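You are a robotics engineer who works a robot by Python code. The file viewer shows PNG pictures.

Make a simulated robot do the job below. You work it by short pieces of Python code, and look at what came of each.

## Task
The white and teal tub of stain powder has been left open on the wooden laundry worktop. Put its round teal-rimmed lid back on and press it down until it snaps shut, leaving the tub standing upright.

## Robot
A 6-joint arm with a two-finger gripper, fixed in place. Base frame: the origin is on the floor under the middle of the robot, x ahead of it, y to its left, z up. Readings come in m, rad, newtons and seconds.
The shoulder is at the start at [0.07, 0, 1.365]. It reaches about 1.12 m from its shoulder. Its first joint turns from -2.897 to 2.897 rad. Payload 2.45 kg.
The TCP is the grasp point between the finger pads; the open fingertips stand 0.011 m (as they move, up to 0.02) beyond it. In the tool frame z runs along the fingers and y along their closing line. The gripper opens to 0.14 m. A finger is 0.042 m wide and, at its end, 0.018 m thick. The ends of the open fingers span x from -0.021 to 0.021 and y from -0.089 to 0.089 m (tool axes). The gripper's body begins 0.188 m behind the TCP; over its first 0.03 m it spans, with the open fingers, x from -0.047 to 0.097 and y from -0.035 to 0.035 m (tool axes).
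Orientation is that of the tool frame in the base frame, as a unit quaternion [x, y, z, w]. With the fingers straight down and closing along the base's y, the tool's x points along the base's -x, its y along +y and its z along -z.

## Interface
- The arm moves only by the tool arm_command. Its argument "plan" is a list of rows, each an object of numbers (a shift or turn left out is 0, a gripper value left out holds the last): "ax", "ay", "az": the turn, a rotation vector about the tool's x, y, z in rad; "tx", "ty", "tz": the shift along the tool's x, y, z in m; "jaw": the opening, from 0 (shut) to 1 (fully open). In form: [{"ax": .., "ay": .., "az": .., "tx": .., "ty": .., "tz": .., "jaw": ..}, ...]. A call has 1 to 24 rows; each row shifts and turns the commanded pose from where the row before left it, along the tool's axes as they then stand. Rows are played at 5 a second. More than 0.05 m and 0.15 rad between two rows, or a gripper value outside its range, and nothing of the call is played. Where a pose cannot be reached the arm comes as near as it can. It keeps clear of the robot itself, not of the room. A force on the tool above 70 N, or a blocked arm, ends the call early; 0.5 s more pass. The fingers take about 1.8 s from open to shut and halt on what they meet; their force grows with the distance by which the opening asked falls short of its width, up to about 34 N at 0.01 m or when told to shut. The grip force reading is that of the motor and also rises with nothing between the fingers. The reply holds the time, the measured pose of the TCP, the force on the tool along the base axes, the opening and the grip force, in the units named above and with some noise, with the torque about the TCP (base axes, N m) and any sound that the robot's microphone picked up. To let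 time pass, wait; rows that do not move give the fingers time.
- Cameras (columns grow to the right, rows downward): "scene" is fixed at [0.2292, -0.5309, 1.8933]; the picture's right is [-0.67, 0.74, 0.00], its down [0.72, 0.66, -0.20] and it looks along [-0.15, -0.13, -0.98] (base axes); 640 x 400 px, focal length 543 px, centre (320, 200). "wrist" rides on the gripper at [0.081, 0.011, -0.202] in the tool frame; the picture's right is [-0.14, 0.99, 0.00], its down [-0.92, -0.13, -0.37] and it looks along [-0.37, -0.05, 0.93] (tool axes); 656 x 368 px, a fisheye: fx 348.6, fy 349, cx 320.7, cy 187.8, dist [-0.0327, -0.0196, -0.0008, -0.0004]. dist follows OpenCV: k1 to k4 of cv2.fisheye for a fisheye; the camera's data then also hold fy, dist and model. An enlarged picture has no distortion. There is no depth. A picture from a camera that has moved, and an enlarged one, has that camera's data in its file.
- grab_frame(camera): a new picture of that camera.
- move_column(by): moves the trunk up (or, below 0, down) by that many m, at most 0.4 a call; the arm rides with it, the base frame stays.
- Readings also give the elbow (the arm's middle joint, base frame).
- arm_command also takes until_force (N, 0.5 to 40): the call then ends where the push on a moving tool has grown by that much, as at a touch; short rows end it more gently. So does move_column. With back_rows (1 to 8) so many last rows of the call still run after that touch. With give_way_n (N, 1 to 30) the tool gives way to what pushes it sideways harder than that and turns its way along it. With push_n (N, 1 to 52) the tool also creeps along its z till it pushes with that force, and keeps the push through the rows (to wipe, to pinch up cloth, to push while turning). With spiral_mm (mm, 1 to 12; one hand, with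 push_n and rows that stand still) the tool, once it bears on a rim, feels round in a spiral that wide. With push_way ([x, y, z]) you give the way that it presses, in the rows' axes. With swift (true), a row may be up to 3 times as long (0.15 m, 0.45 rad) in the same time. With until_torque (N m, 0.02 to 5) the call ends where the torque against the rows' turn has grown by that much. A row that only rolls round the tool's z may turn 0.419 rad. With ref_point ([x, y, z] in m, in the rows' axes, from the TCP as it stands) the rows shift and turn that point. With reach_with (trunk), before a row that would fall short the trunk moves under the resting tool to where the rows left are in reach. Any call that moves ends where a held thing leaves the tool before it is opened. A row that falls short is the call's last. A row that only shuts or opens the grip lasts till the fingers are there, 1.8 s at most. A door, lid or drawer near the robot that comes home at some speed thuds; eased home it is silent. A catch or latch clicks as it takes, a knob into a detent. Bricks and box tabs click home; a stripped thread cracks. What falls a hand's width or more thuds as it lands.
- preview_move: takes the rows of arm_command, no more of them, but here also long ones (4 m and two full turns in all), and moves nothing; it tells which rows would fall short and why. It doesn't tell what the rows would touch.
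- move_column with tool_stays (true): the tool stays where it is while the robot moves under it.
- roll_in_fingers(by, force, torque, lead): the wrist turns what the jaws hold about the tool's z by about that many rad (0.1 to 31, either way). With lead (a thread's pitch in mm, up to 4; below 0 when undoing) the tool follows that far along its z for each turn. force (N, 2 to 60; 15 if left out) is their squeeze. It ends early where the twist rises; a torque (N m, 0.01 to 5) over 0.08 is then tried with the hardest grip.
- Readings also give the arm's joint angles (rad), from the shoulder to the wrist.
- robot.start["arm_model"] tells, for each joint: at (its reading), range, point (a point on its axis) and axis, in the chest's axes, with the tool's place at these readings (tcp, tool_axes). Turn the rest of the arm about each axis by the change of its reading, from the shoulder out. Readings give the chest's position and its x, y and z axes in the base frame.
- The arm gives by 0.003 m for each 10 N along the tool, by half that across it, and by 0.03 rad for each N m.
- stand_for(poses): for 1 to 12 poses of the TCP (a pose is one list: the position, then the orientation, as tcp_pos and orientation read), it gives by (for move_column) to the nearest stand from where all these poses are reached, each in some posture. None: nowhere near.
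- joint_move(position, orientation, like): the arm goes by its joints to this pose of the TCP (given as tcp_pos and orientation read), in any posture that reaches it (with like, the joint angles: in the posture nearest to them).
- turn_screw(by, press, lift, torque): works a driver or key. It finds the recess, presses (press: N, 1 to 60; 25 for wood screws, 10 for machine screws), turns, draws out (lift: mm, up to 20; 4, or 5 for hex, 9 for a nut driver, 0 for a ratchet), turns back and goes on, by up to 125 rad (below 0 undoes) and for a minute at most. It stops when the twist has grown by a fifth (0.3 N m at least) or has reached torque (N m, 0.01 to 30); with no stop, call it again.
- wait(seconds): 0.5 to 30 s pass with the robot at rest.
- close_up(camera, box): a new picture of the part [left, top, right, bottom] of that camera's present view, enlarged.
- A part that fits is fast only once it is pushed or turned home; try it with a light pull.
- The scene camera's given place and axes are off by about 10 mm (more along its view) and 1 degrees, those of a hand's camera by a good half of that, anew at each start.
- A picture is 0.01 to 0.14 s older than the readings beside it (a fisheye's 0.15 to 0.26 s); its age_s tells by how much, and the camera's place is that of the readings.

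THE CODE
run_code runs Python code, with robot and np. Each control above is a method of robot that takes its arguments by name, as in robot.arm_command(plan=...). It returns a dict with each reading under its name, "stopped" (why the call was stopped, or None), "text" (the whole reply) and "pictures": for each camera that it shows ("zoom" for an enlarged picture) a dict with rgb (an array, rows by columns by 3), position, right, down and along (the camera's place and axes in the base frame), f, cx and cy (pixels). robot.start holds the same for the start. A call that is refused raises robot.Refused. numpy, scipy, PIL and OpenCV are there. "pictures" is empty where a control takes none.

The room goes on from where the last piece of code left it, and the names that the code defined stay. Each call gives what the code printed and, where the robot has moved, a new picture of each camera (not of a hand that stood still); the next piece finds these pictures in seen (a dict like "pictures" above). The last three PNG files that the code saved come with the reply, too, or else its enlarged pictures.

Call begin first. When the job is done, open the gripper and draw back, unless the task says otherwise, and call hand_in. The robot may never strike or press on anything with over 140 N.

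Request:
begin()

```text
The code runs in /workdir/runs/start0.
time_s: 0.0
tcp_pos: [-0.2094, -0.5441, 1.27]
orientation: [-0.001, 1.0, 0.0, 0.0]
contact_force: [1.0, 0.2, 0.6]
moment: [0.02, 0.0, -0.02]
gripper_width: 0.1399
gripper_force: 0.2
joint angles: [2.046, 0.524, 0.0, 1.452, 0.0, 1.166, -2.046]
elbow: [-0.0423, -0.2159, 1.7073]
trunk travel left (down, up): [-0.175, 0.055]
chest position: [0.0401, 0.0007, 1.3647]
chest axes: [[1.0, 0.0004, 0.0], [-0.0004, 1.0, 0.0], [0.0, 0.0, 1.0]]
at 0 s; pictures: scene, wrist
```

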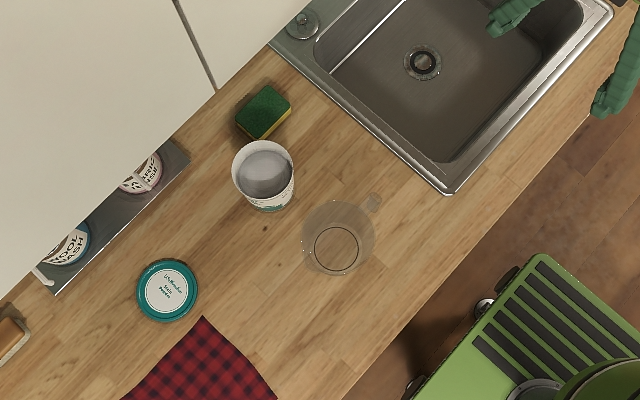

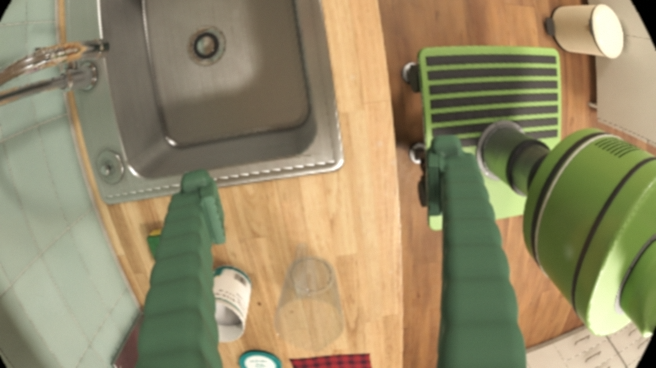

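```python
s=robot.start
for k,v in s.items():
    if k not in('pictures','text'): print(k,v)
for c,p in s['pictures'].items():
    print(c,{k:v for k,v in p.items() if k!='rgb'})
z1=robot.close_up(camera='scene',box=[210,125,330,225])
z2=robot.close_up(camera='scene',box=[110,240,230,340])
z3=robot.close_up(camera='scene',box=[100,60,420,340])
print({k:v for k,v in z1['pictures']['zoom'].items() if k!='rgb'}, z1['pictures']['zoom']['rgb'].shape)
print(z1['text'])
```

```text
stopped None
time_s 0.0
tcp_pos [-0.2094, -0.5441, 1.27]
orientation [-0.001, 1.0, 0.0, 0.0]
contact_force [1.0, 0.2, 0.6]
moment [0.02, 0.0, -0.02]
gripper_width 0.1399
gripper_force 0.2
joint angles [2.046, 0.524, 0.0, 1.452, 0.0, 1.166, -2.046]
elbow [-0.0423, -0.2159, 1.7073]
trunk travel left (down, up) [-0.175, 0.055]
chest position [0.0401, 0.0007, 1.3647]
chest axes [[1.0, 0.0004, 0.0], [-0.0004, 1.0, 0.0], [0.0, 0.0, 1.0]]
arm_model {'at': [2.04553, 0.52273, 0.0, 1.45229, 0.0, 1.16658, -2.04622], 'range': [[-2.86234, 2.86234], [-1.46608, 2.05949], [0.0, 0.0], [0.03491, 2.56563], [-2.86234, 2.86234], [-2.00713, 2.00713], [-3.00197, 3.00197]], 'point': [[0.03, 0.0, -0.175], [0.03, 0.0, 0.0], [0.0015, -0.0554, 0.1081], [-0.0808, -0.2156, 0.3404], [-0.1397, -0.3301, 0.3289], [-0.2494, -0.5436, 0.2262], [-0.2494, -0.5436, 0.1562]], 'axis': [[0.0, 0.0, -1.0], [0.8894, -0.4572, 0.0], [0.0, 0.0, 0.0], [0.8894, -0.4572, 0.0], [-0.4203, -0.8177, -0.3933], [0.8894, -0.4572, 0.0], [0.0, -0.0001, -1.0]], 'slides': [False, False, False, False, False, False, False], 'tcp': [-0.2494, -0.5436, -0.0938], 'tool_axes': [[-1.0, -0.0006, 0.0], [-0.0006, 1.0, -0.0001], [0.0, -0.0001, -1.0]]}
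scene {'position': array([ 0.2292, -0.5309,  1.8933]), 'right': array([-0.6741,  0.7386,  0.    ]), 'down': array([ 0.7241,  0.6609, -0.197 ]), 'along': array([-0.1455, -0.1328, -0.9804]), 'f': 543.3, 'cx': 320.0, 'cy': 200.0, 'age_s': 0.013}
wrist {'position': array([-0.2904, -0.5332,  1.4724]), 'right': array([ 0.1363,  0.9906, -0.0016]), 'down': array([ 0.9208, -0.1262,  0.369 ]), 'along': array([ 0.3653, -0.0517, -0.9294]), 'f': 348.6, 'cx': 320.7, 'cy': 187.8, 'fy': 349.0, 'dist': array([-0.0327, -0.0196, -0.0008, -0.0004]), 'model': 'fisheye', 'age_s': 0.226}
{'position': array([ 0.2292, -0.5309,  1.8933]), 'right': array([-0.6741,  0.7386,  0.    ]), 'down': array([ 0.7241,  0.6609, -0.197 ]), 'along': array([-0.1455, -0.1328, -0.9804]), 'f': 2173.1, 'cx': 520.0, 'cy': 300.0, 'age_s': 0.013} (400, 640, 3)
4.00 times; it has an f, cx and cy of its own
at 0 s; pictures: 002_zoom.png, 003_zoom.png, 004_zoom.png
```

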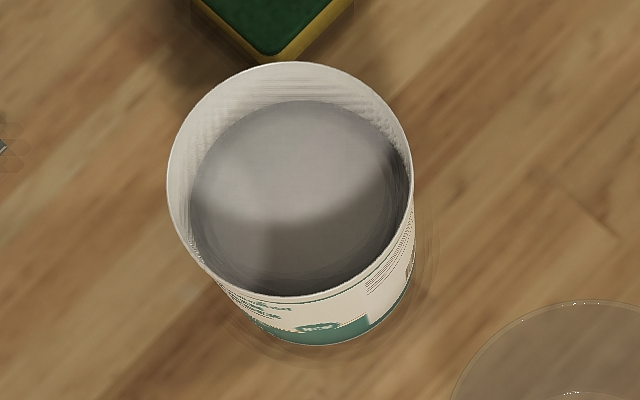

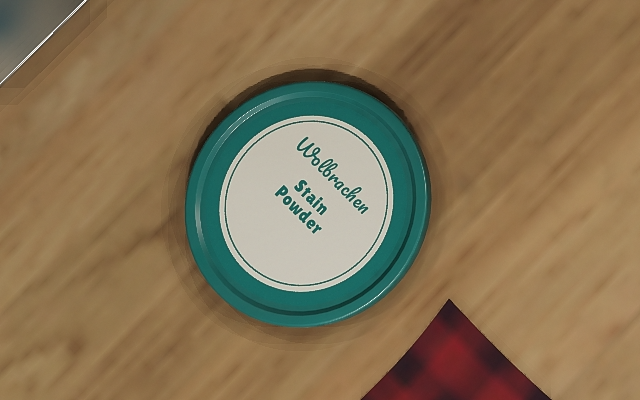

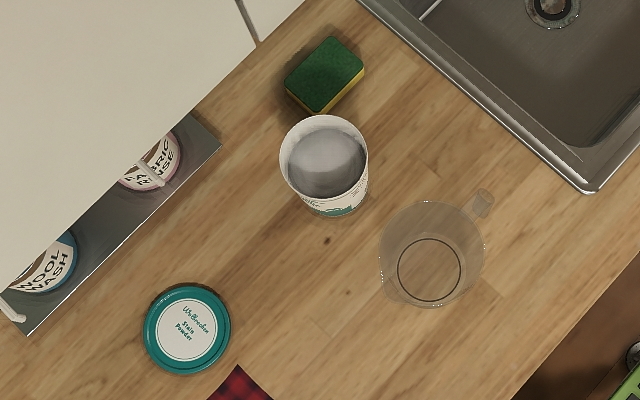

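```python
import cv2
from scipy.spatial.transform import Rotation as R
from PIL import Image
np.set_printoptions(precision=4,suppress=True)
def ray(p,u,v):
    if p.get('model')=='fisheye':
        K=np.array([[p['f'],0,p['cx']],[0,p['fy'],p['cy']],[0,0,1.]])
        x,y=cv2.fisheye.undistortPoints(np.array([[[u,v]]],float),K,np.array(p['dist'],float))[0,0]
    else:
        x,y=(u-p['cx'])/p['f'],(v-p['cy'])/p['f']
    d=np.array(p['along'])+x*np.array(p['right'])+y*np.array(p['down'])
    return np.array(p['position']),d/np.linalg.norm(d)
def onz(p,u,v,z):
    o,d=ray(p,u,v); return o+d*(z-o[2])/d[2]
def proj(p,X):
    X=np.atleast_2d(X)-p['position']
    c=np.stack([X@p['right'],X@p['down'],X@p['along']],1)
    if p.get('model')=='fisheye':
        r=np.hypot(c[:,0],c[:,1]); th=np.arctan2(r,c[:,2]); k=p['dist']
        td=th*(1+k[0]*th**2+k[1]*th**4+k[2]*th**6+k[3]*th**8)
        return np.stack([p['cx']+p['f']*td*c[:,0]/r,p['cy']+p['fy']*td*c[:,1]/r],1)
    return np.stack([p['cx']+p['f']*c[:,0]/c[:,2],p['cy']+p['f']*c[:,1]/c[:,2]],1)
def tri(*obs):
    A=np.zeros((3,3));b=np.zeros(3);rs=[]
    for p,u,v in obs:
        o,d=ray(p,u,v);M=np.eye(3)-np.outer(d,d);A+=M;b+=M@o;rs.append((o,M))
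    X=np.linalg.solve(A,b)
    return X,[round(float(np.linalg.norm(M@(X-o))),4) for o,M in rs]
S0=s['pictures']['scene'];W0=s['pictures']['wrist']
print('drain',tri((S0,422,62),(W0,206,45)))
print('knob',tri((S0,302,21),(W0,108,165)))
print('sink corner',tri((S0,449,196),(W0,342,168)))
print('cloth corner',tri((S0,202,315),(W0,291,360)))
print('knot',tri((S0,265,229),(W0,260,304)))
Image.fromarray(W0['rgb']).resize((1312,736),Image.LANCZOS).save('w0.png')
Image.fromarray(S0['rgb']).resize((1280,800),Image.LANCZOS).save('s0.png')
```

```text
drain (array([-0.3543, -0.7551,  0.7255]), [0.0222, 0.0222])
knob (array([-0.169 , -0.9486,  0.9164]), [0.0186, 0.0186])
sink corner (array([-0.0913, -0.5077,  0.8853]), [0.0156, 0.0156])
cloth corner (array([ 0.3772, -0.6897,  0.9037]), [0.0104, 0.0104])
knot (array([ 0.1875, -0.7184,  0.8978]), [0.0144, 0.0144])
at 0 s; pictures: w0.png, s0.png
```

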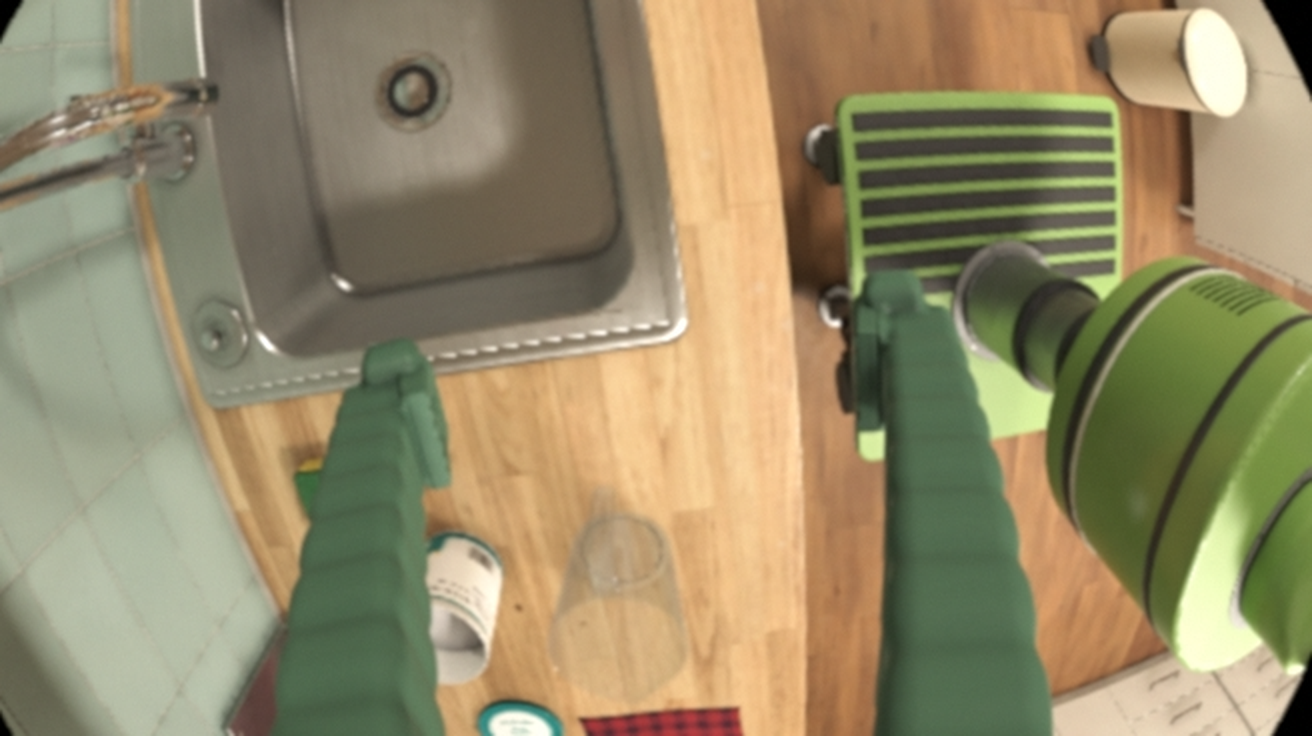

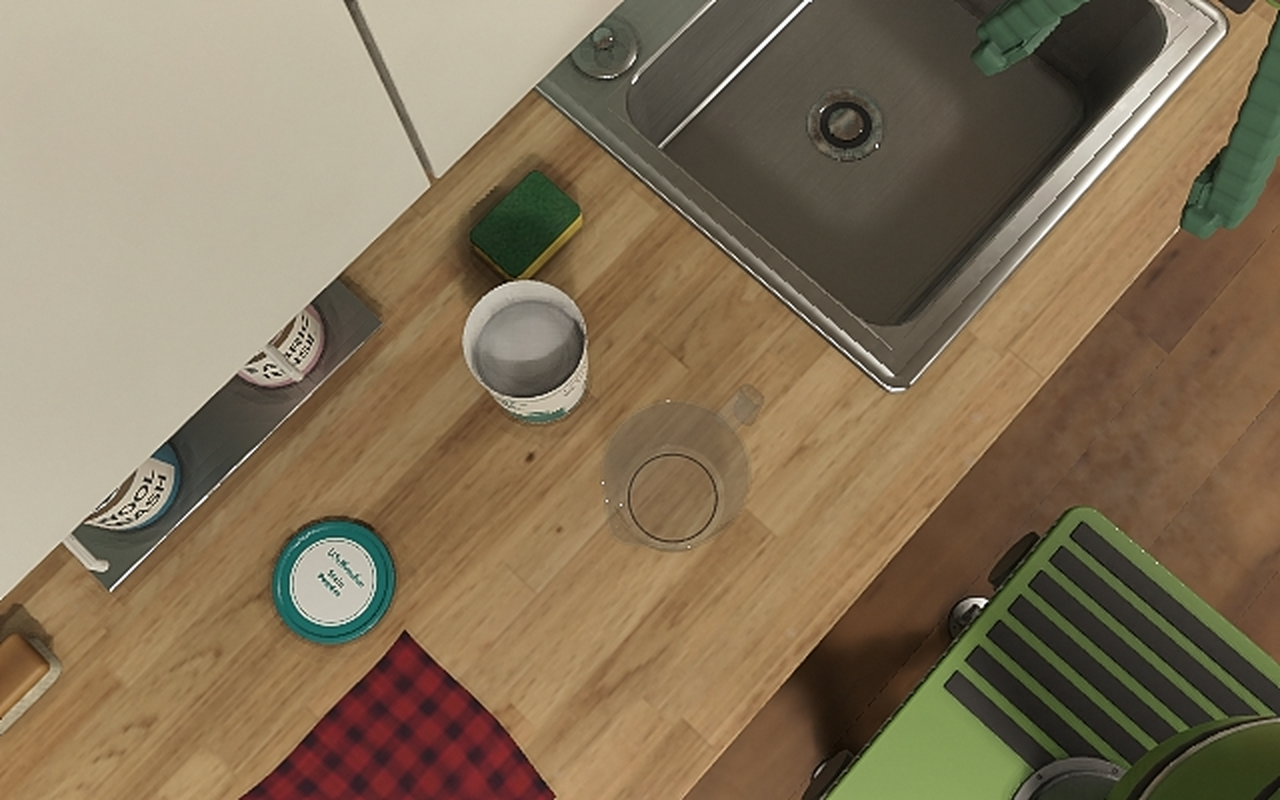

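```python
last=dict(s)
LOG=[]
def upd(r):
    global last
    if 'tcp_pos' in r: last=r
    return r
def pose(r=None):
    r=r or last
    return np.array(r['tcp_pos'],float),R.from_quat(r['orientation']).as_matrix()
def rows_to(p0,R0,p1,R1,step=0.03,astep=0.1,jaw=None):
    rv=R.from_matrix(R0.T@R1).as_rotvec()
    n=max(1,int(np.ceil(np.linalg.norm(p1-p0)/step)),int(np.ceil(np.linalg.norm(rv)/astep)))
    rows=[];Rc=R0.copy()
    for i in range(n):
        t=Rc.T@((p1-p0)/n);a=rv/n
        row=dict(tx=float(t[0]),ty=float(t[1]),tz=float(t[2]),ax=float(a[0]),ay=float(a[1]),az=float(a[2]))
        if jaw is not None: row['jaw']=jaw
        rows.append(row);Rc=Rc@R.from_rotvec(a).as_matrix()
    return rows
def show(r):
    p,Rm=pose(r)
    print('t',r['time_s'],'tcp',p,'z',Rm[:,2],'x',Rm[:,0],'F',r['contact_force'],'M',r['moment'],'w',r['gripper_width'],'gf',r['gripper_force'],'stop',r['stopped'])
def goto(p1=None,R1=None,step=0.03,astep=0.1,jaw=None,verbose=True,**kw):
    p0,R0=pose()
    p1=p0 if p1 is None else np.array(p1,float);R1=R0 if R1 is None else R1
    rows=rows_to(p0,R0,p1,R1,step,astep,jaw)
    for i in range(0,len(rows),24):
        r=upd(robot.arm_command(plan=rows[i:i+24],**kw))
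        if r['stopped']: print(r['text']);break
    if verbose: show(r)
    return r
def prev(p1,R1):
    p0,R0=pose()
    rows=rows_to(p0,R0,np.array(p1,float),R1,0.06,0.2)
    print(robot.preview_move(plan=rows)['text'])
def Rdown(yaw_deg=0,tilt_deg=0):
    # yaw 0: tool x=+Y, tool y=+X. yaw about base z; tilt>0: fingers swing toward tool -x
    B=np.array([[0,1,0],[1,0,0],[0,0,-1.]]).T
    return R.from_euler('z',yaw_deg,degrees=True).as_matrix()@B@R.from_euler('y',-tilt_deg,degrees=True).as_matrix()
print(Rdown(0,30))
V={}
def snap(name,cam='wrist'):
    r=robot.grab_frame(camera=cam); p=dict(r['pictures'][cam]); 
    p['tcp']=pose(); V[name]=p; return p
prev([-0.1,-0.52,1.27],Rdown(0,0))
prev([-0.1,-0.52,1.27],Rdown(0,30))
```

```text
[[ 0.     1.     0.   ]
 [ 0.866  0.    -0.5  ]
 [-0.5    0.    -0.866]]
every row is in reach
every row is in reach
at 0 s; pictures: scene, wrist
```

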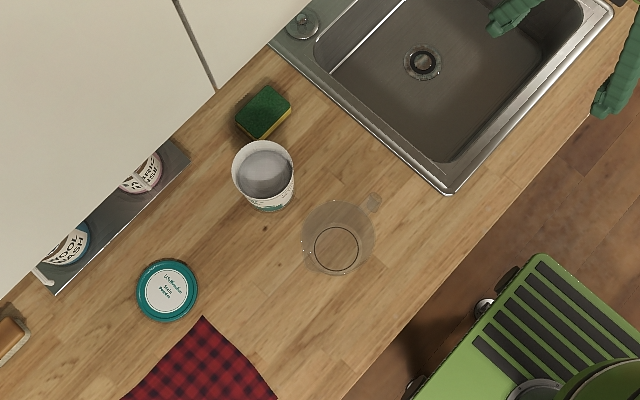

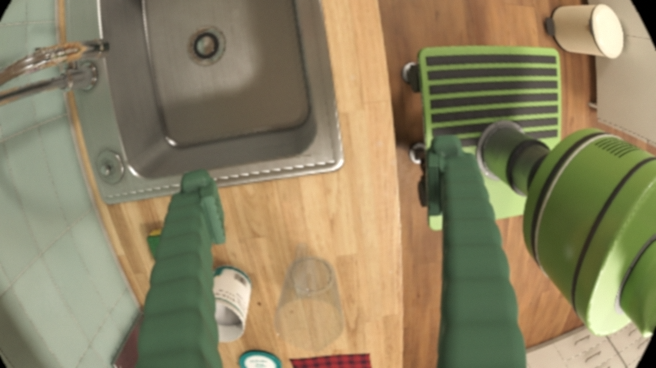

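```python
goto([-0.1,-0.52,1.27],Rdown(0,0),step=0.04,astep=0.12)
robot.wait(seconds=0.5)
p=snap('a0');Image.fromarray(p['rgb']).save('a0.png')
r=goto([0.05,-0.55,1.27],Rdown(0,30),step=0.04,astep=0.1)
robot.wait(seconds=0.5)
p=snap('a1');print(r['joint angles'],r['elbow'])
```

```text
t 3.2 tcp [-0.1016 -0.5189  1.2704] z [-0.     -0.0057 -1.    ] x [ 0.0014  1.     -0.0057] F [-0.5, 0.9, 0.0] M [0.02, 0.0, 0.01] w 0.1399 gf 0.1 stop None
t 5.4 tcp [ 0.0528 -0.5513  1.269 ] z [-0.0048 -0.4934 -0.8698] x [ 0.0017  0.8698 -0.4934] F [0.0, 0.2, 0.4] M [-0.03, 0.0, 0.0] w 0.1399 gf 0.0 stop None
[1.611, 0.101, 0.0, 2.201, 0.047, 0.325, -0.08] [0.0657, -0.081, 1.776]
at 6 s; pictures: scene, wrist, a0.png
```

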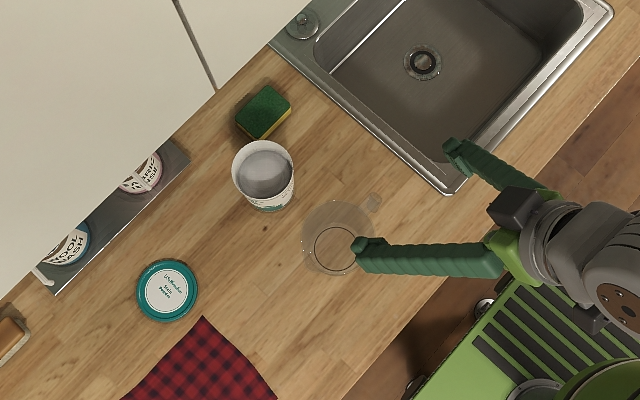

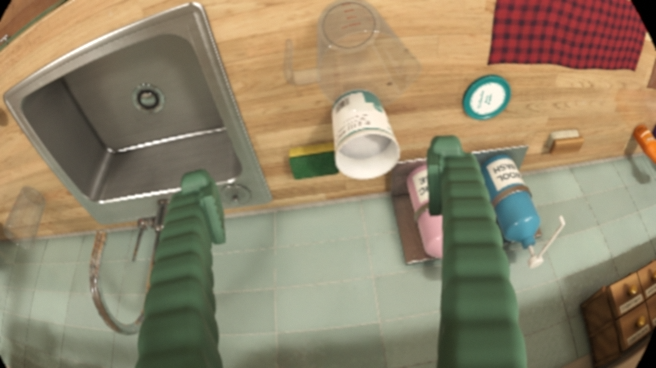

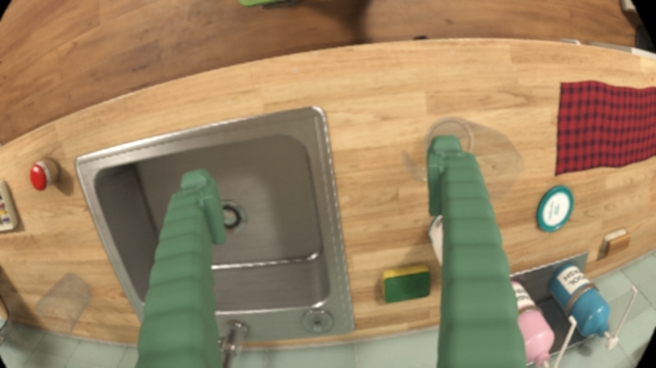

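```python
prev([0.07,-0.64,1.22],Rdown(0,60))
r=goto([0.07,-0.64,1.22],Rdown(0,60),step=0.03,astep=0.08)
robot.wait(seconds=0.5)
p=snap('a2');print(r['joint angles'],r['elbow'],p['position'])
```

```text
would fall short: row 1, 2, 3 (row 1: the arm can't take that pose from this posture; short by 0.004 m and 0.017 rad; another posture of the arm reaches the last pose; with reach_with the robot looks for a place from which the rows are in reach)
t 6.8 tcp [ 0.0548 -0.5776  1.2557] z [-0.0067 -0.6223 -0.7828] x [ 0.0021  0.7828 -0.6223] F [0.0, 0.3, -0.4] M [0.0, -0.01, -0.01] w 0.1399 gf 0.1 stop None
[1.602, 0.141, 0.0, 2.288, 0.33, 0.042, -0.353] [0.0667, -0.0991, 1.769] [ 0.0685 -0.3891  1.3633]
at 7 s; pictures: scene, wrist
```

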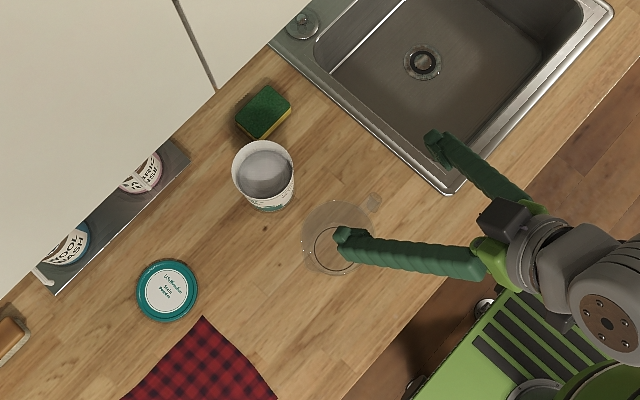

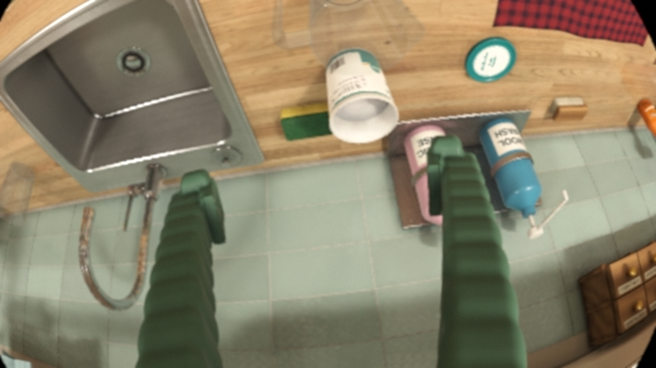

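```python
p=V['a2']
Image.fromarray(p['rgb']).resize((1312,736),Image.LANCZOS).save('a2.png')
for uv in [(300,165),(100,199),(600,131)]:
    print('wall foot',onz(p,*uv,0.9))
def ony(p,u,v,y):
    o,d=ray(p,u,v); return o+d*(y-o[1])/d[1]
for uv in [(540,351),(600,338),(30,362)]:
    print('cab/wall',ony(p,*uv,-1.03))
for z in (1.4,1.45,1.5,1.55):
    print(z,onz(S0,215,90,z),onz(S0,0,298,z),onz(S0,310,0,z))
```

```text
wall foot [-0.0206 -1.0698  0.9   ]
wall foot [-0.6389 -1.0897  0.9   ]
wall foot [ 0.8858 -1.0613  0.9   ]
cab/wall [ 0.4212 -1.03    1.4168]
cab/wall [ 0.5931 -1.03    1.4478]
cab/wall [-0.8364 -1.03    1.4348]
1.4 [ 0.1443 -0.7456  1.4   ] [ 0.4148 -0.7487  1.4   ] [ 0.012  -0.7426  1.4   ]
1.45 [ 0.1529 -0.7238  1.45  ] [ 0.396  -0.7267  1.45  ] [ 0.0341 -0.7212  1.45  ]
1.5 [ 0.1615 -0.7021  1.5   ] [ 0.3771 -0.7046  1.5   ] [ 0.0561 -0.6997  1.5   ]
1.55 [ 0.1701 -0.6803  1.55  ] [ 0.3583 -0.6825  1.55  ] [ 0.0781 -0.6783  1.55  ]
at 7 s; pictures: a2.png
```

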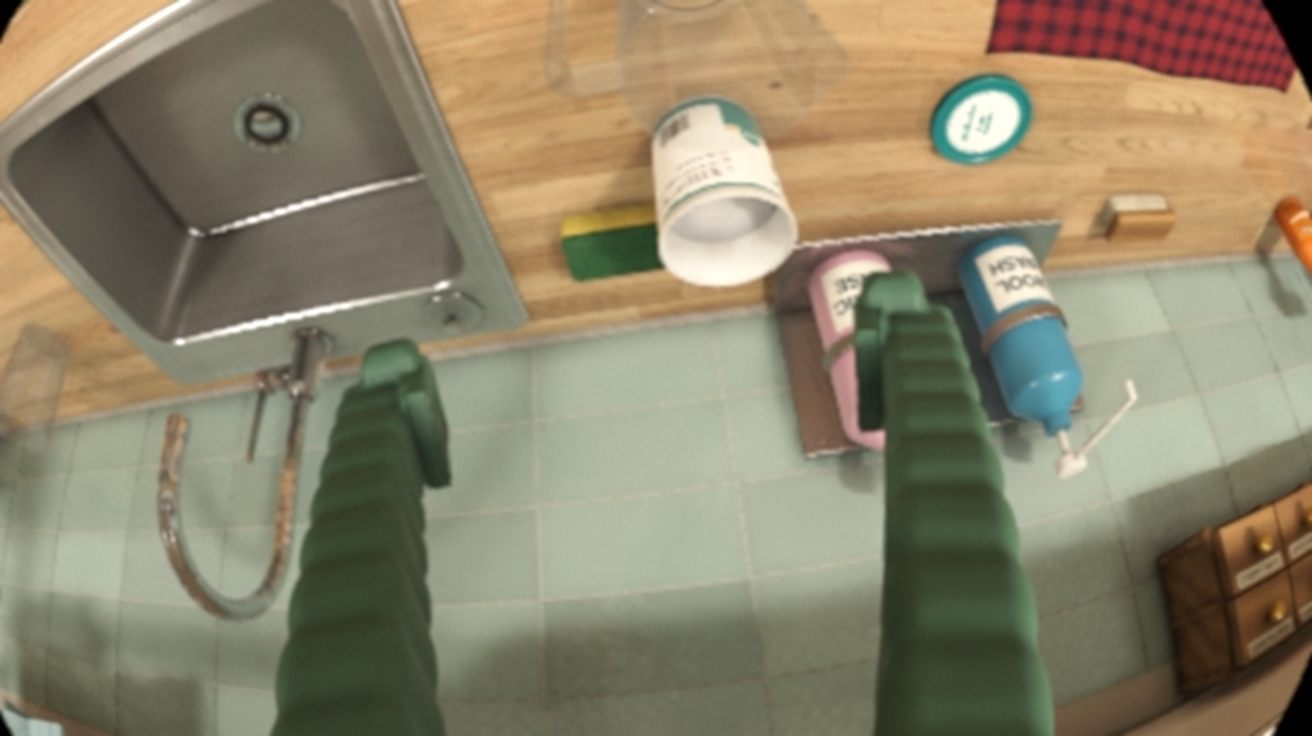

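```python
q=R.from_matrix(Rdown(0,70)).as_quat()
r=upd(robot.joint_move(position=[0.07,-0.63,1.22],orientation=[float(x) for x in q],like=[1.57,0.3,0,2.3,0,-0.6,0]))
show(r);print(r['joint angles'],r['elbow'])
robot.wait(seconds=0.5)
p=snap('a3');print(p['position'])
Image.fromarray(p['rgb']).resize((1312,736),Image.LANCZOS).save('a3.png')
```

```text
t 9.7 tcp [ 0.0688 -0.6292  1.22  ] z [ 0.0036 -0.9395 -0.3426] x [-0.0027  0.3426 -0.9395] F [0.0, 0.1, -0.4] M [0.0, -0.01, 0.0] w 0.1399 gf 0.0 stop None
[1.573, 0.52, 0.0, 2.496, -0.005, -1.094, 0.0] [0.0675, -0.2409, 1.7054]
[ 0.081  -0.4134  1.2135]
at 10 s; pictures: scene, wrist, a3.png
```

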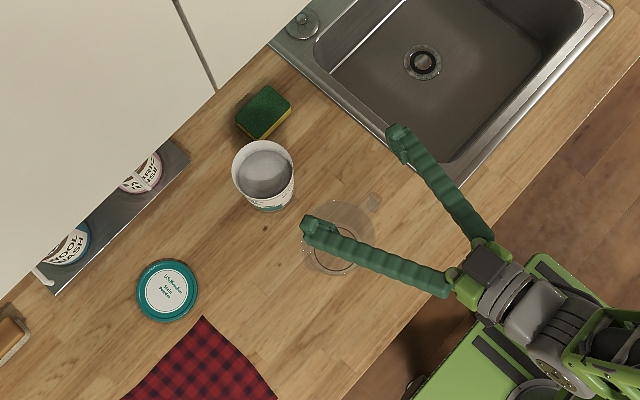

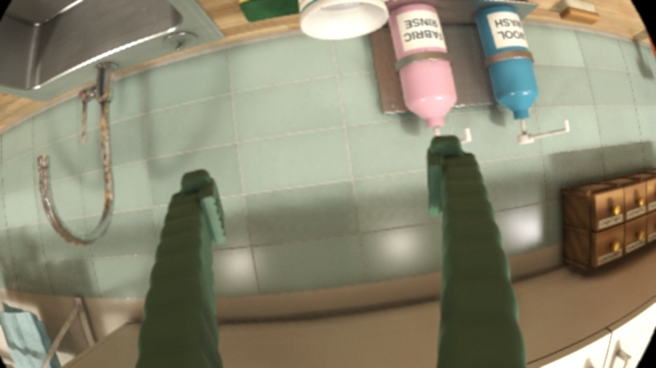

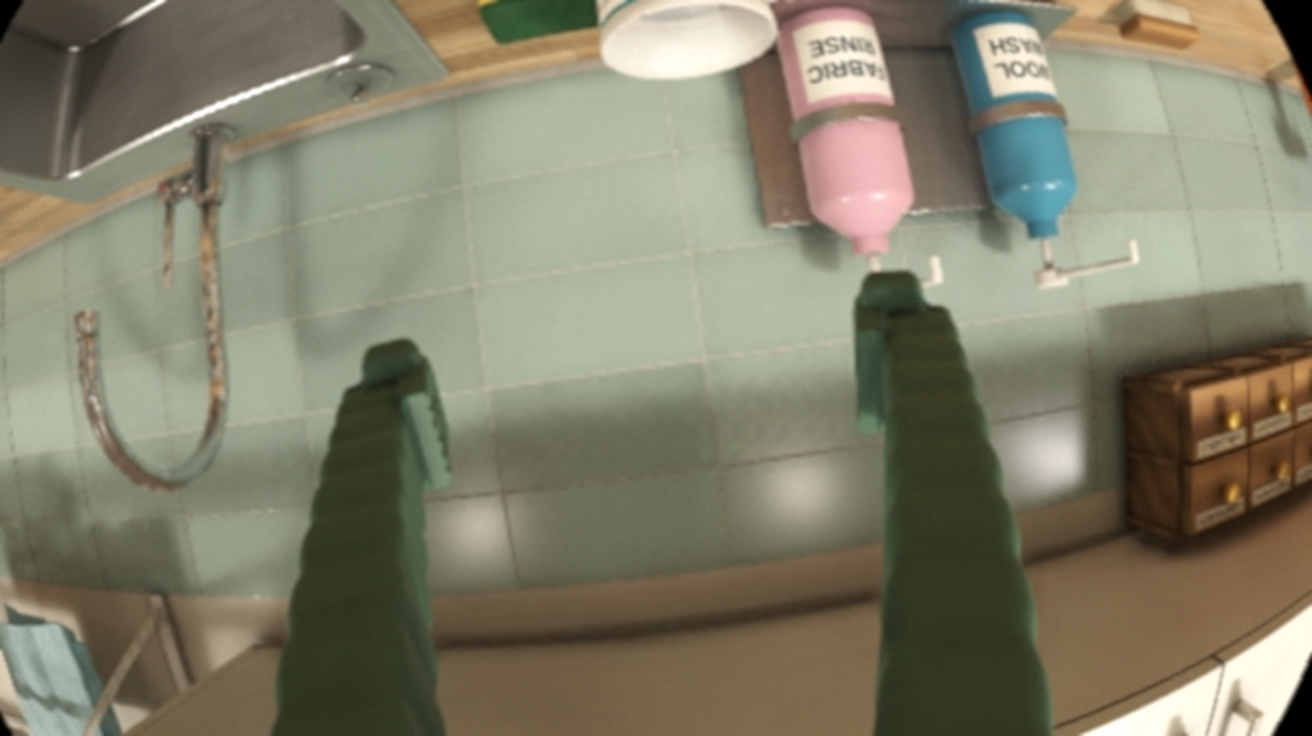

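```python
p=V['a3']
for uv in [(300,38),(100,84)]:
    print('wall foot',onz(p,*uv,0.9))
for uv in [(330,319),(430,299),(540,273)]:
    print('cab/wall',ony(p,*uv,-1.06))
o,d1=ray(S0,0,298);o,d2=ray(S0,310,0);n=np.cross(d1,d2)
for uv in [(540,361),(610,329),(650,301)]:
    oo,d=ray(p,*uv);t=(o-oo)@n/(d@n);print('front edge',oo+t*d)
```

```text
wall foot [ 0.0435 -1.128   0.9   ]
wall foot [-0.4714 -1.1033  0.9   ]
cab/wall [ 0.0353 -1.06    1.4888]
cab/wall [ 0.2387 -1.06    1.4766]
cab/wall [ 0.5072 -1.06    1.4763]
front edge [ 0.2979 -0.7223  1.4567]
front edge [ 0.4311 -0.7229  1.4598]
front edge [ 0.5477 -0.7256  1.4577]
at 10 s; pictures: none, as the robot has not moved
```

```python
q=R.from_matrix(Rdown(0,20)).as_quat()
r=upd(robot.joint_move(position=[0.09,-0.58,1.22],orientation=[float(x) for x in q],like=[1.57,0.2,0,2.1,0,0.5,0]))
show(r);print(r['joint angles'],r['elbow'])
def view(name):
    upd(robot.wait(seconds=0.6))
    p=snap(name);Image.fromarray(p['rgb']).resize((1312,736),Image.LANCZOS).save(name+'.png');return p
view('b0')
r=goto([0.25,-0.62,1.14],Rdown(0,10),step=0.03,astep=0.08);print(r['joint angles'],r['elbow'])
view('b1')
```

```text
t 13.3 tcp [ 0.0909 -0.5803  1.2204] z [-0.0014 -0.3414 -0.9399] x [-0.0002  0.9399 -0.3414] F [-0.5, 0.8, 0.2] M [0.04, 0.03, 0.03] w 0.1399 gf 0.1 stop None
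[1.527, 0.298, 0.0, 2.016, -0.035, 0.48, 0.072] [0.0807, -0.1578, 1.7501]
t 15.7 tcp [ 0.2511 -0.6203  1.1428] z [-0.0015 -0.1788 -0.9839] x [ 0.0013  0.9839 -0.1788] F [0.0, 0.5, -0.1] M [0.01, 0.0, 0.0] w 0.1399 gf 0.0 stop None
[1.26, 0.623, 0.0, 1.663, -0.089, 0.686, 0.379] [0.1529, -0.2616, 1.6812]
at 16 s; pictures: scene, wrist, b0.png, b1.png
```

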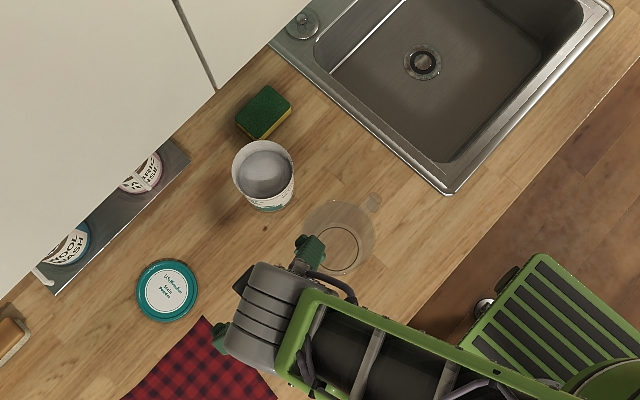

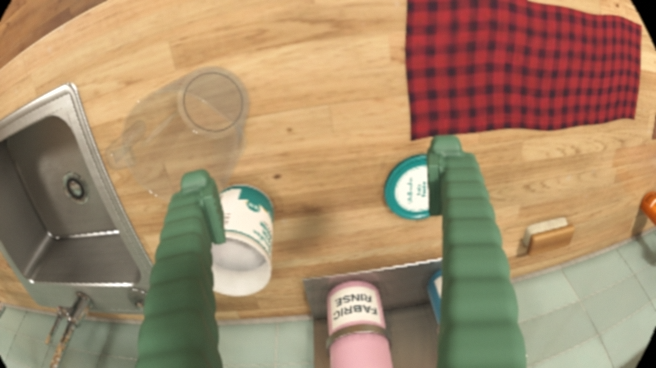

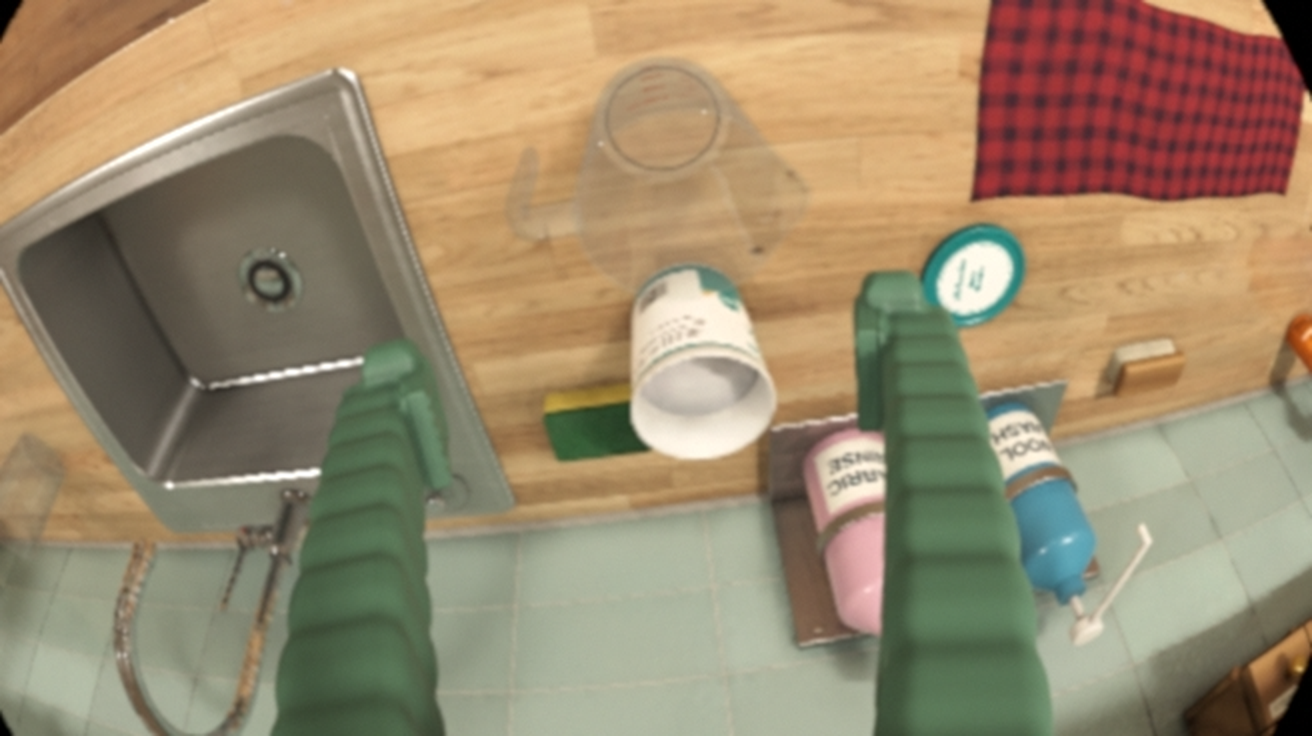

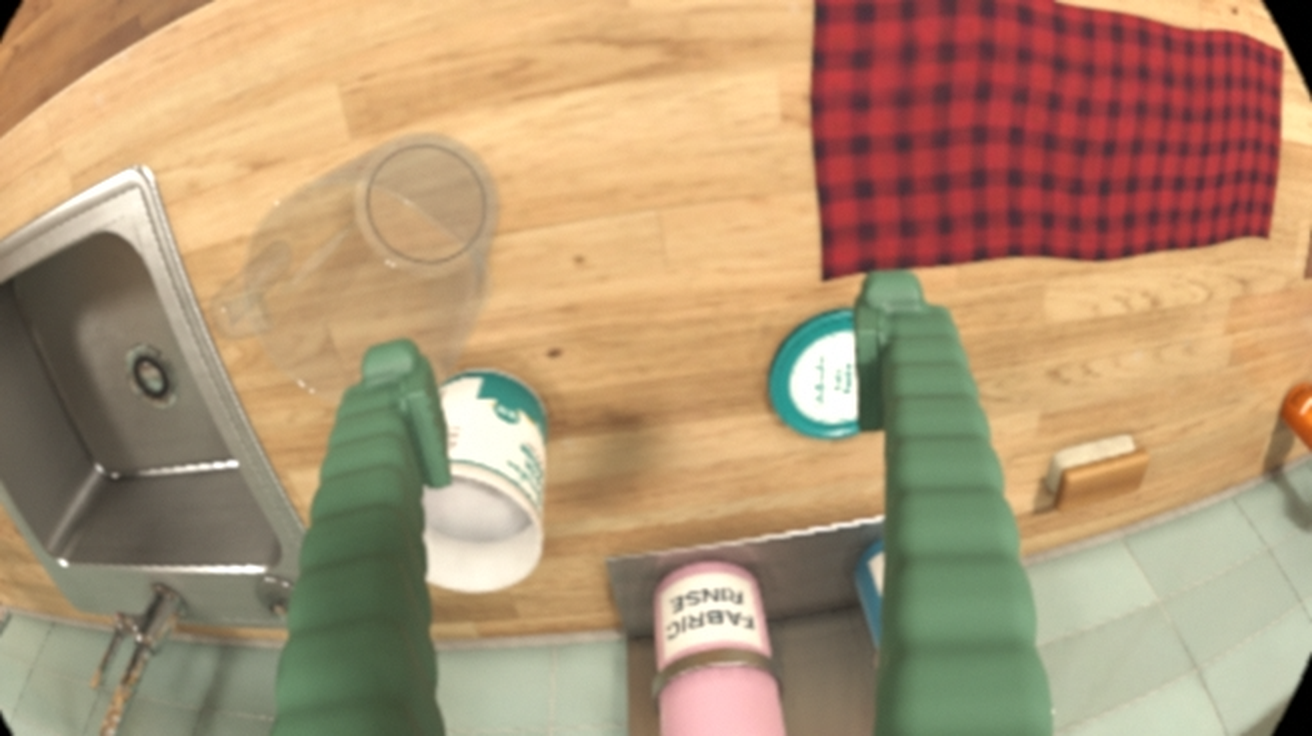

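```python
def clear(p,Rm):
    W=np.array(p)-0.32*Rm[:,2]
    dy=max(W[1]+0.715,0);dz=max(1.455-W[2],0)
    return round(float(np.hypot(dy,dz)),3)
for nm,p,Rm in [('b2',[0.39,-0.68,1.06],Rdown(0,15)),('b3',[0.37,-0.70,1.0],Rdown(45,5)),('b4',[0.38,-0.70,1.02],Rdown(-45,5))]:
    print(nm,'clear',clear(p,Rm))
    r=goto(p,Rm,step=0.03,astep=0.1);print(r['joint angles'],r['elbow'])
    if r['stopped']:break
    view(nm)
```

```text
b2 clear 0.146
t 17.9 tcp [ 0.3877 -0.676   1.0597] z [-0.0058 -0.2443 -0.9697] x [ 0.0007  0.9697 -0.2443] F [-0.3, -0.3, 0.1] M [-0.03, 0.0, 0.02] w 0.1399 gf 0.0 stop None
[1.079, 0.925, 0.0, 1.337, -0.195, 0.672, 0.634] [0.2393, -0.3154, 1.5854]
b3 clear 0.141
t 20.7 tcp [ 0.3709 -0.7003  0.9971] z [ 0.0654 -0.0615 -0.996 ] x [-0.7077  0.7008 -0.0898] F [-0.5, -0.3, 0.5] M [0.01, 0.01, 0.03] w 0.1399 gf 0.1 stop None
[1.18, 1.154, 0.0, 1.011, 0.045, 0.895, -0.428] [0.2227, -0.3671, 1.5017]
b4 clear 0.121
t 24.8 tcp [ 0.3799 -0.7021  1.0218] z [-0.0638 -0.0653 -0.9958] x [ 0.7046  0.7037 -0.0913] F [-0.6, -0.2, -0.1] M [0.0, 0.0, -0.02] w 0.1399 gf 0.1 stop None
[1.119, 1.178, 0.0, 0.885, -0.099, 1.049, 1.288] [0.2486, -0.3603, 1.4886]
at 25 s; pictures: scene, wrist, b2.png, b3.png, b4.png
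```

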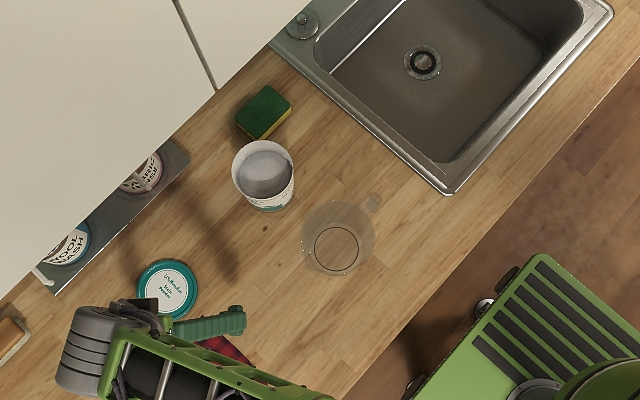

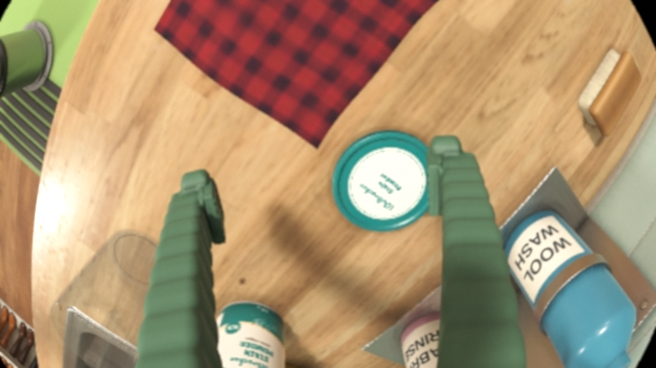

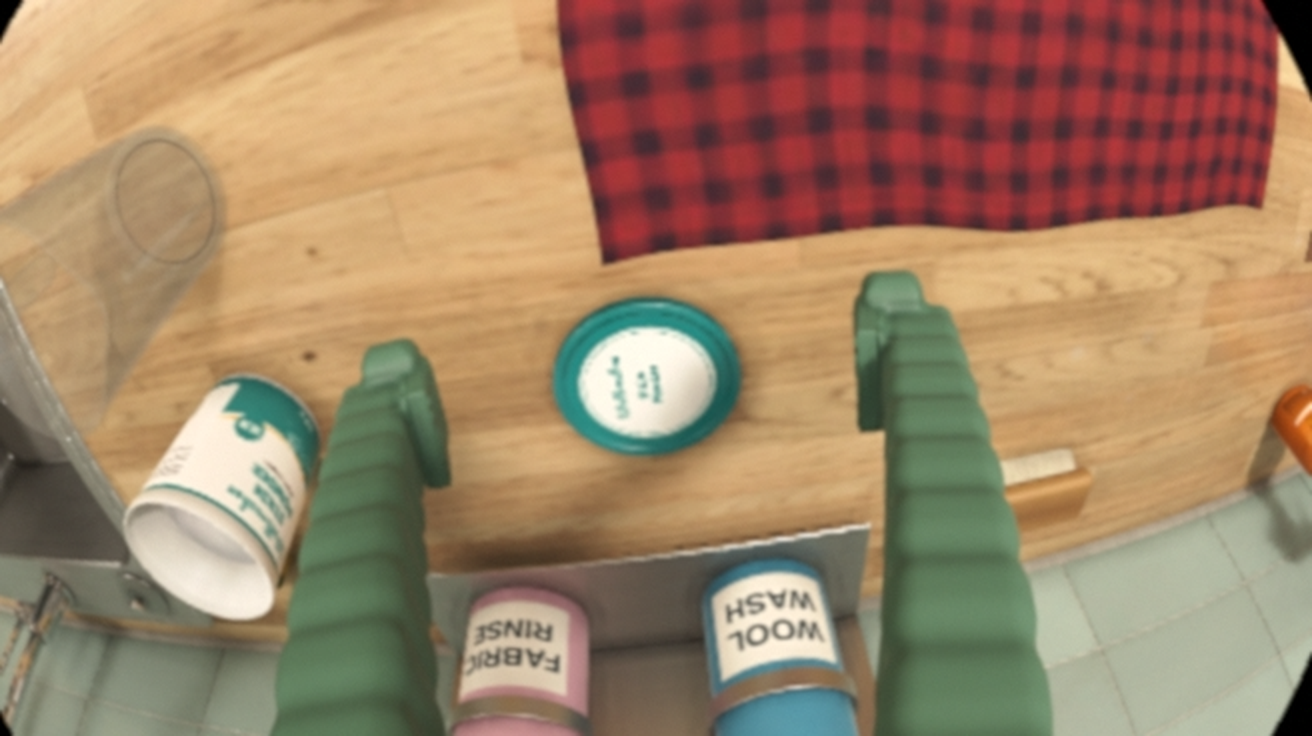

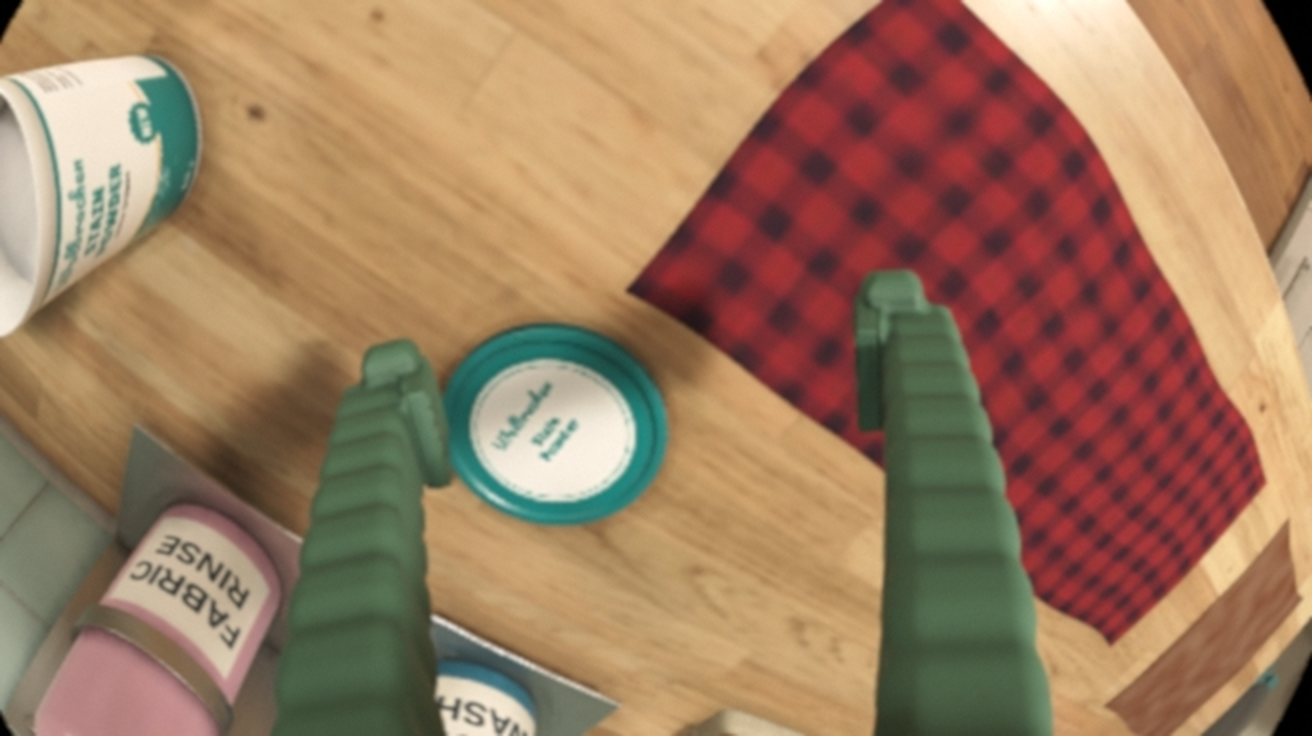

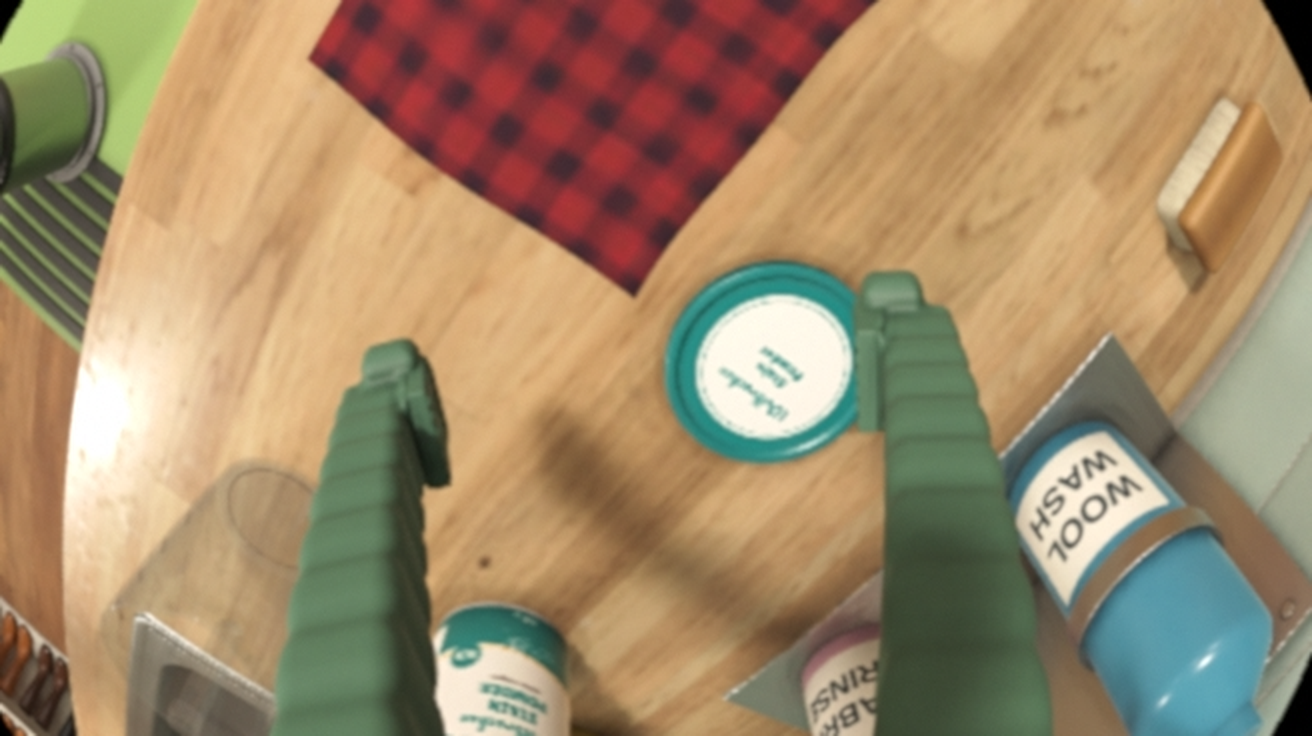

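```python
goto([0.33,-0.67,1.13],Rdown(0,18))
for nm,p,Rm in [('b5',[0.13,-0.69,1.13],Rdown(0,20)),('b6',[0.17,-0.69,1.13],R.from_euler('x',-15,degrees=True).as_matrix()@Rdown(-50,0)),('b7',[0.09,-0.69,1.13],R.from_euler('x',-15,degrees=True).as_matrix()@Rdown(50,0))]:
    print(nm,'clear',clear(p,Rm),Rm[:,2])
    assert clear(p,Rm)>0.09
    r=goto(p,Rm,step=0.03,astep=0.1);print(r['joint angles'],r['elbow'])
    if r['stopped']:break
    view(nm)
```

```text
t 27.7 tcp [ 0.331  -0.667   1.1287] z [-0.0035 -0.3073 -0.9516] x [ 0.0038  0.9516 -0.3073] F [-1.0, -0.3, -0.5] M [0.0, 0.0, -0.02] w 0.1399 gf 0.0 stop None
b5 clear 0.137 [ 0.     -0.342  -0.9397]
t 29.5 tcp [ 0.1305 -0.6947  1.1326] z [ 0.0049 -0.3412 -0.94  ] x [-0.0034  0.94   -0.3412] F [1.0, -0.6, -0.3] M [0.01, 0.06, -0.04] w 0.1399 gf 0.1 stop None
[1.471, 0.649, 0.0, 1.689, -0.068, 0.456, 0.154] [0.097, -0.2808, 1.6703]
b6 clear 0.109 [ 0.     -0.2588 -0.9659]
t 32.4 tcp [ 0.1695 -0.6883  1.1279] z [ 0.0032 -0.2583 -0.9661] x [ 0.7666  0.621  -0.1635] F [-0.1, 0.7, -0.5] M [0.01, -0.02, 0.03] w 0.1399 gf 0.2 stop None
[1.408, 0.696, 0.0, 1.59, -0.068, 0.599, 1.087] [0.1172, -0.2936, 1.6563]
b7 clear 0.109 [ 0.     -0.2588 -0.9659]
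t 37.1 tcp [ 0.0896 -0.6908  1.131 ] z [ 0.0046 -0.2593 -0.9658] x [-0.7643  0.622  -0.1706] F [1.0, -0.6, 0.2] M [-0.02, 0.02, -0.01] w 0.1399 gf 0.0 stop None
[1.541, 0.682, 0.0, 1.611, -0.007, 0.586, -0.836] [0.0784, -0.2917, 1.6633]
at 38 s; pictures: scene, wrist, b5.png, b6.png, b7.png
```

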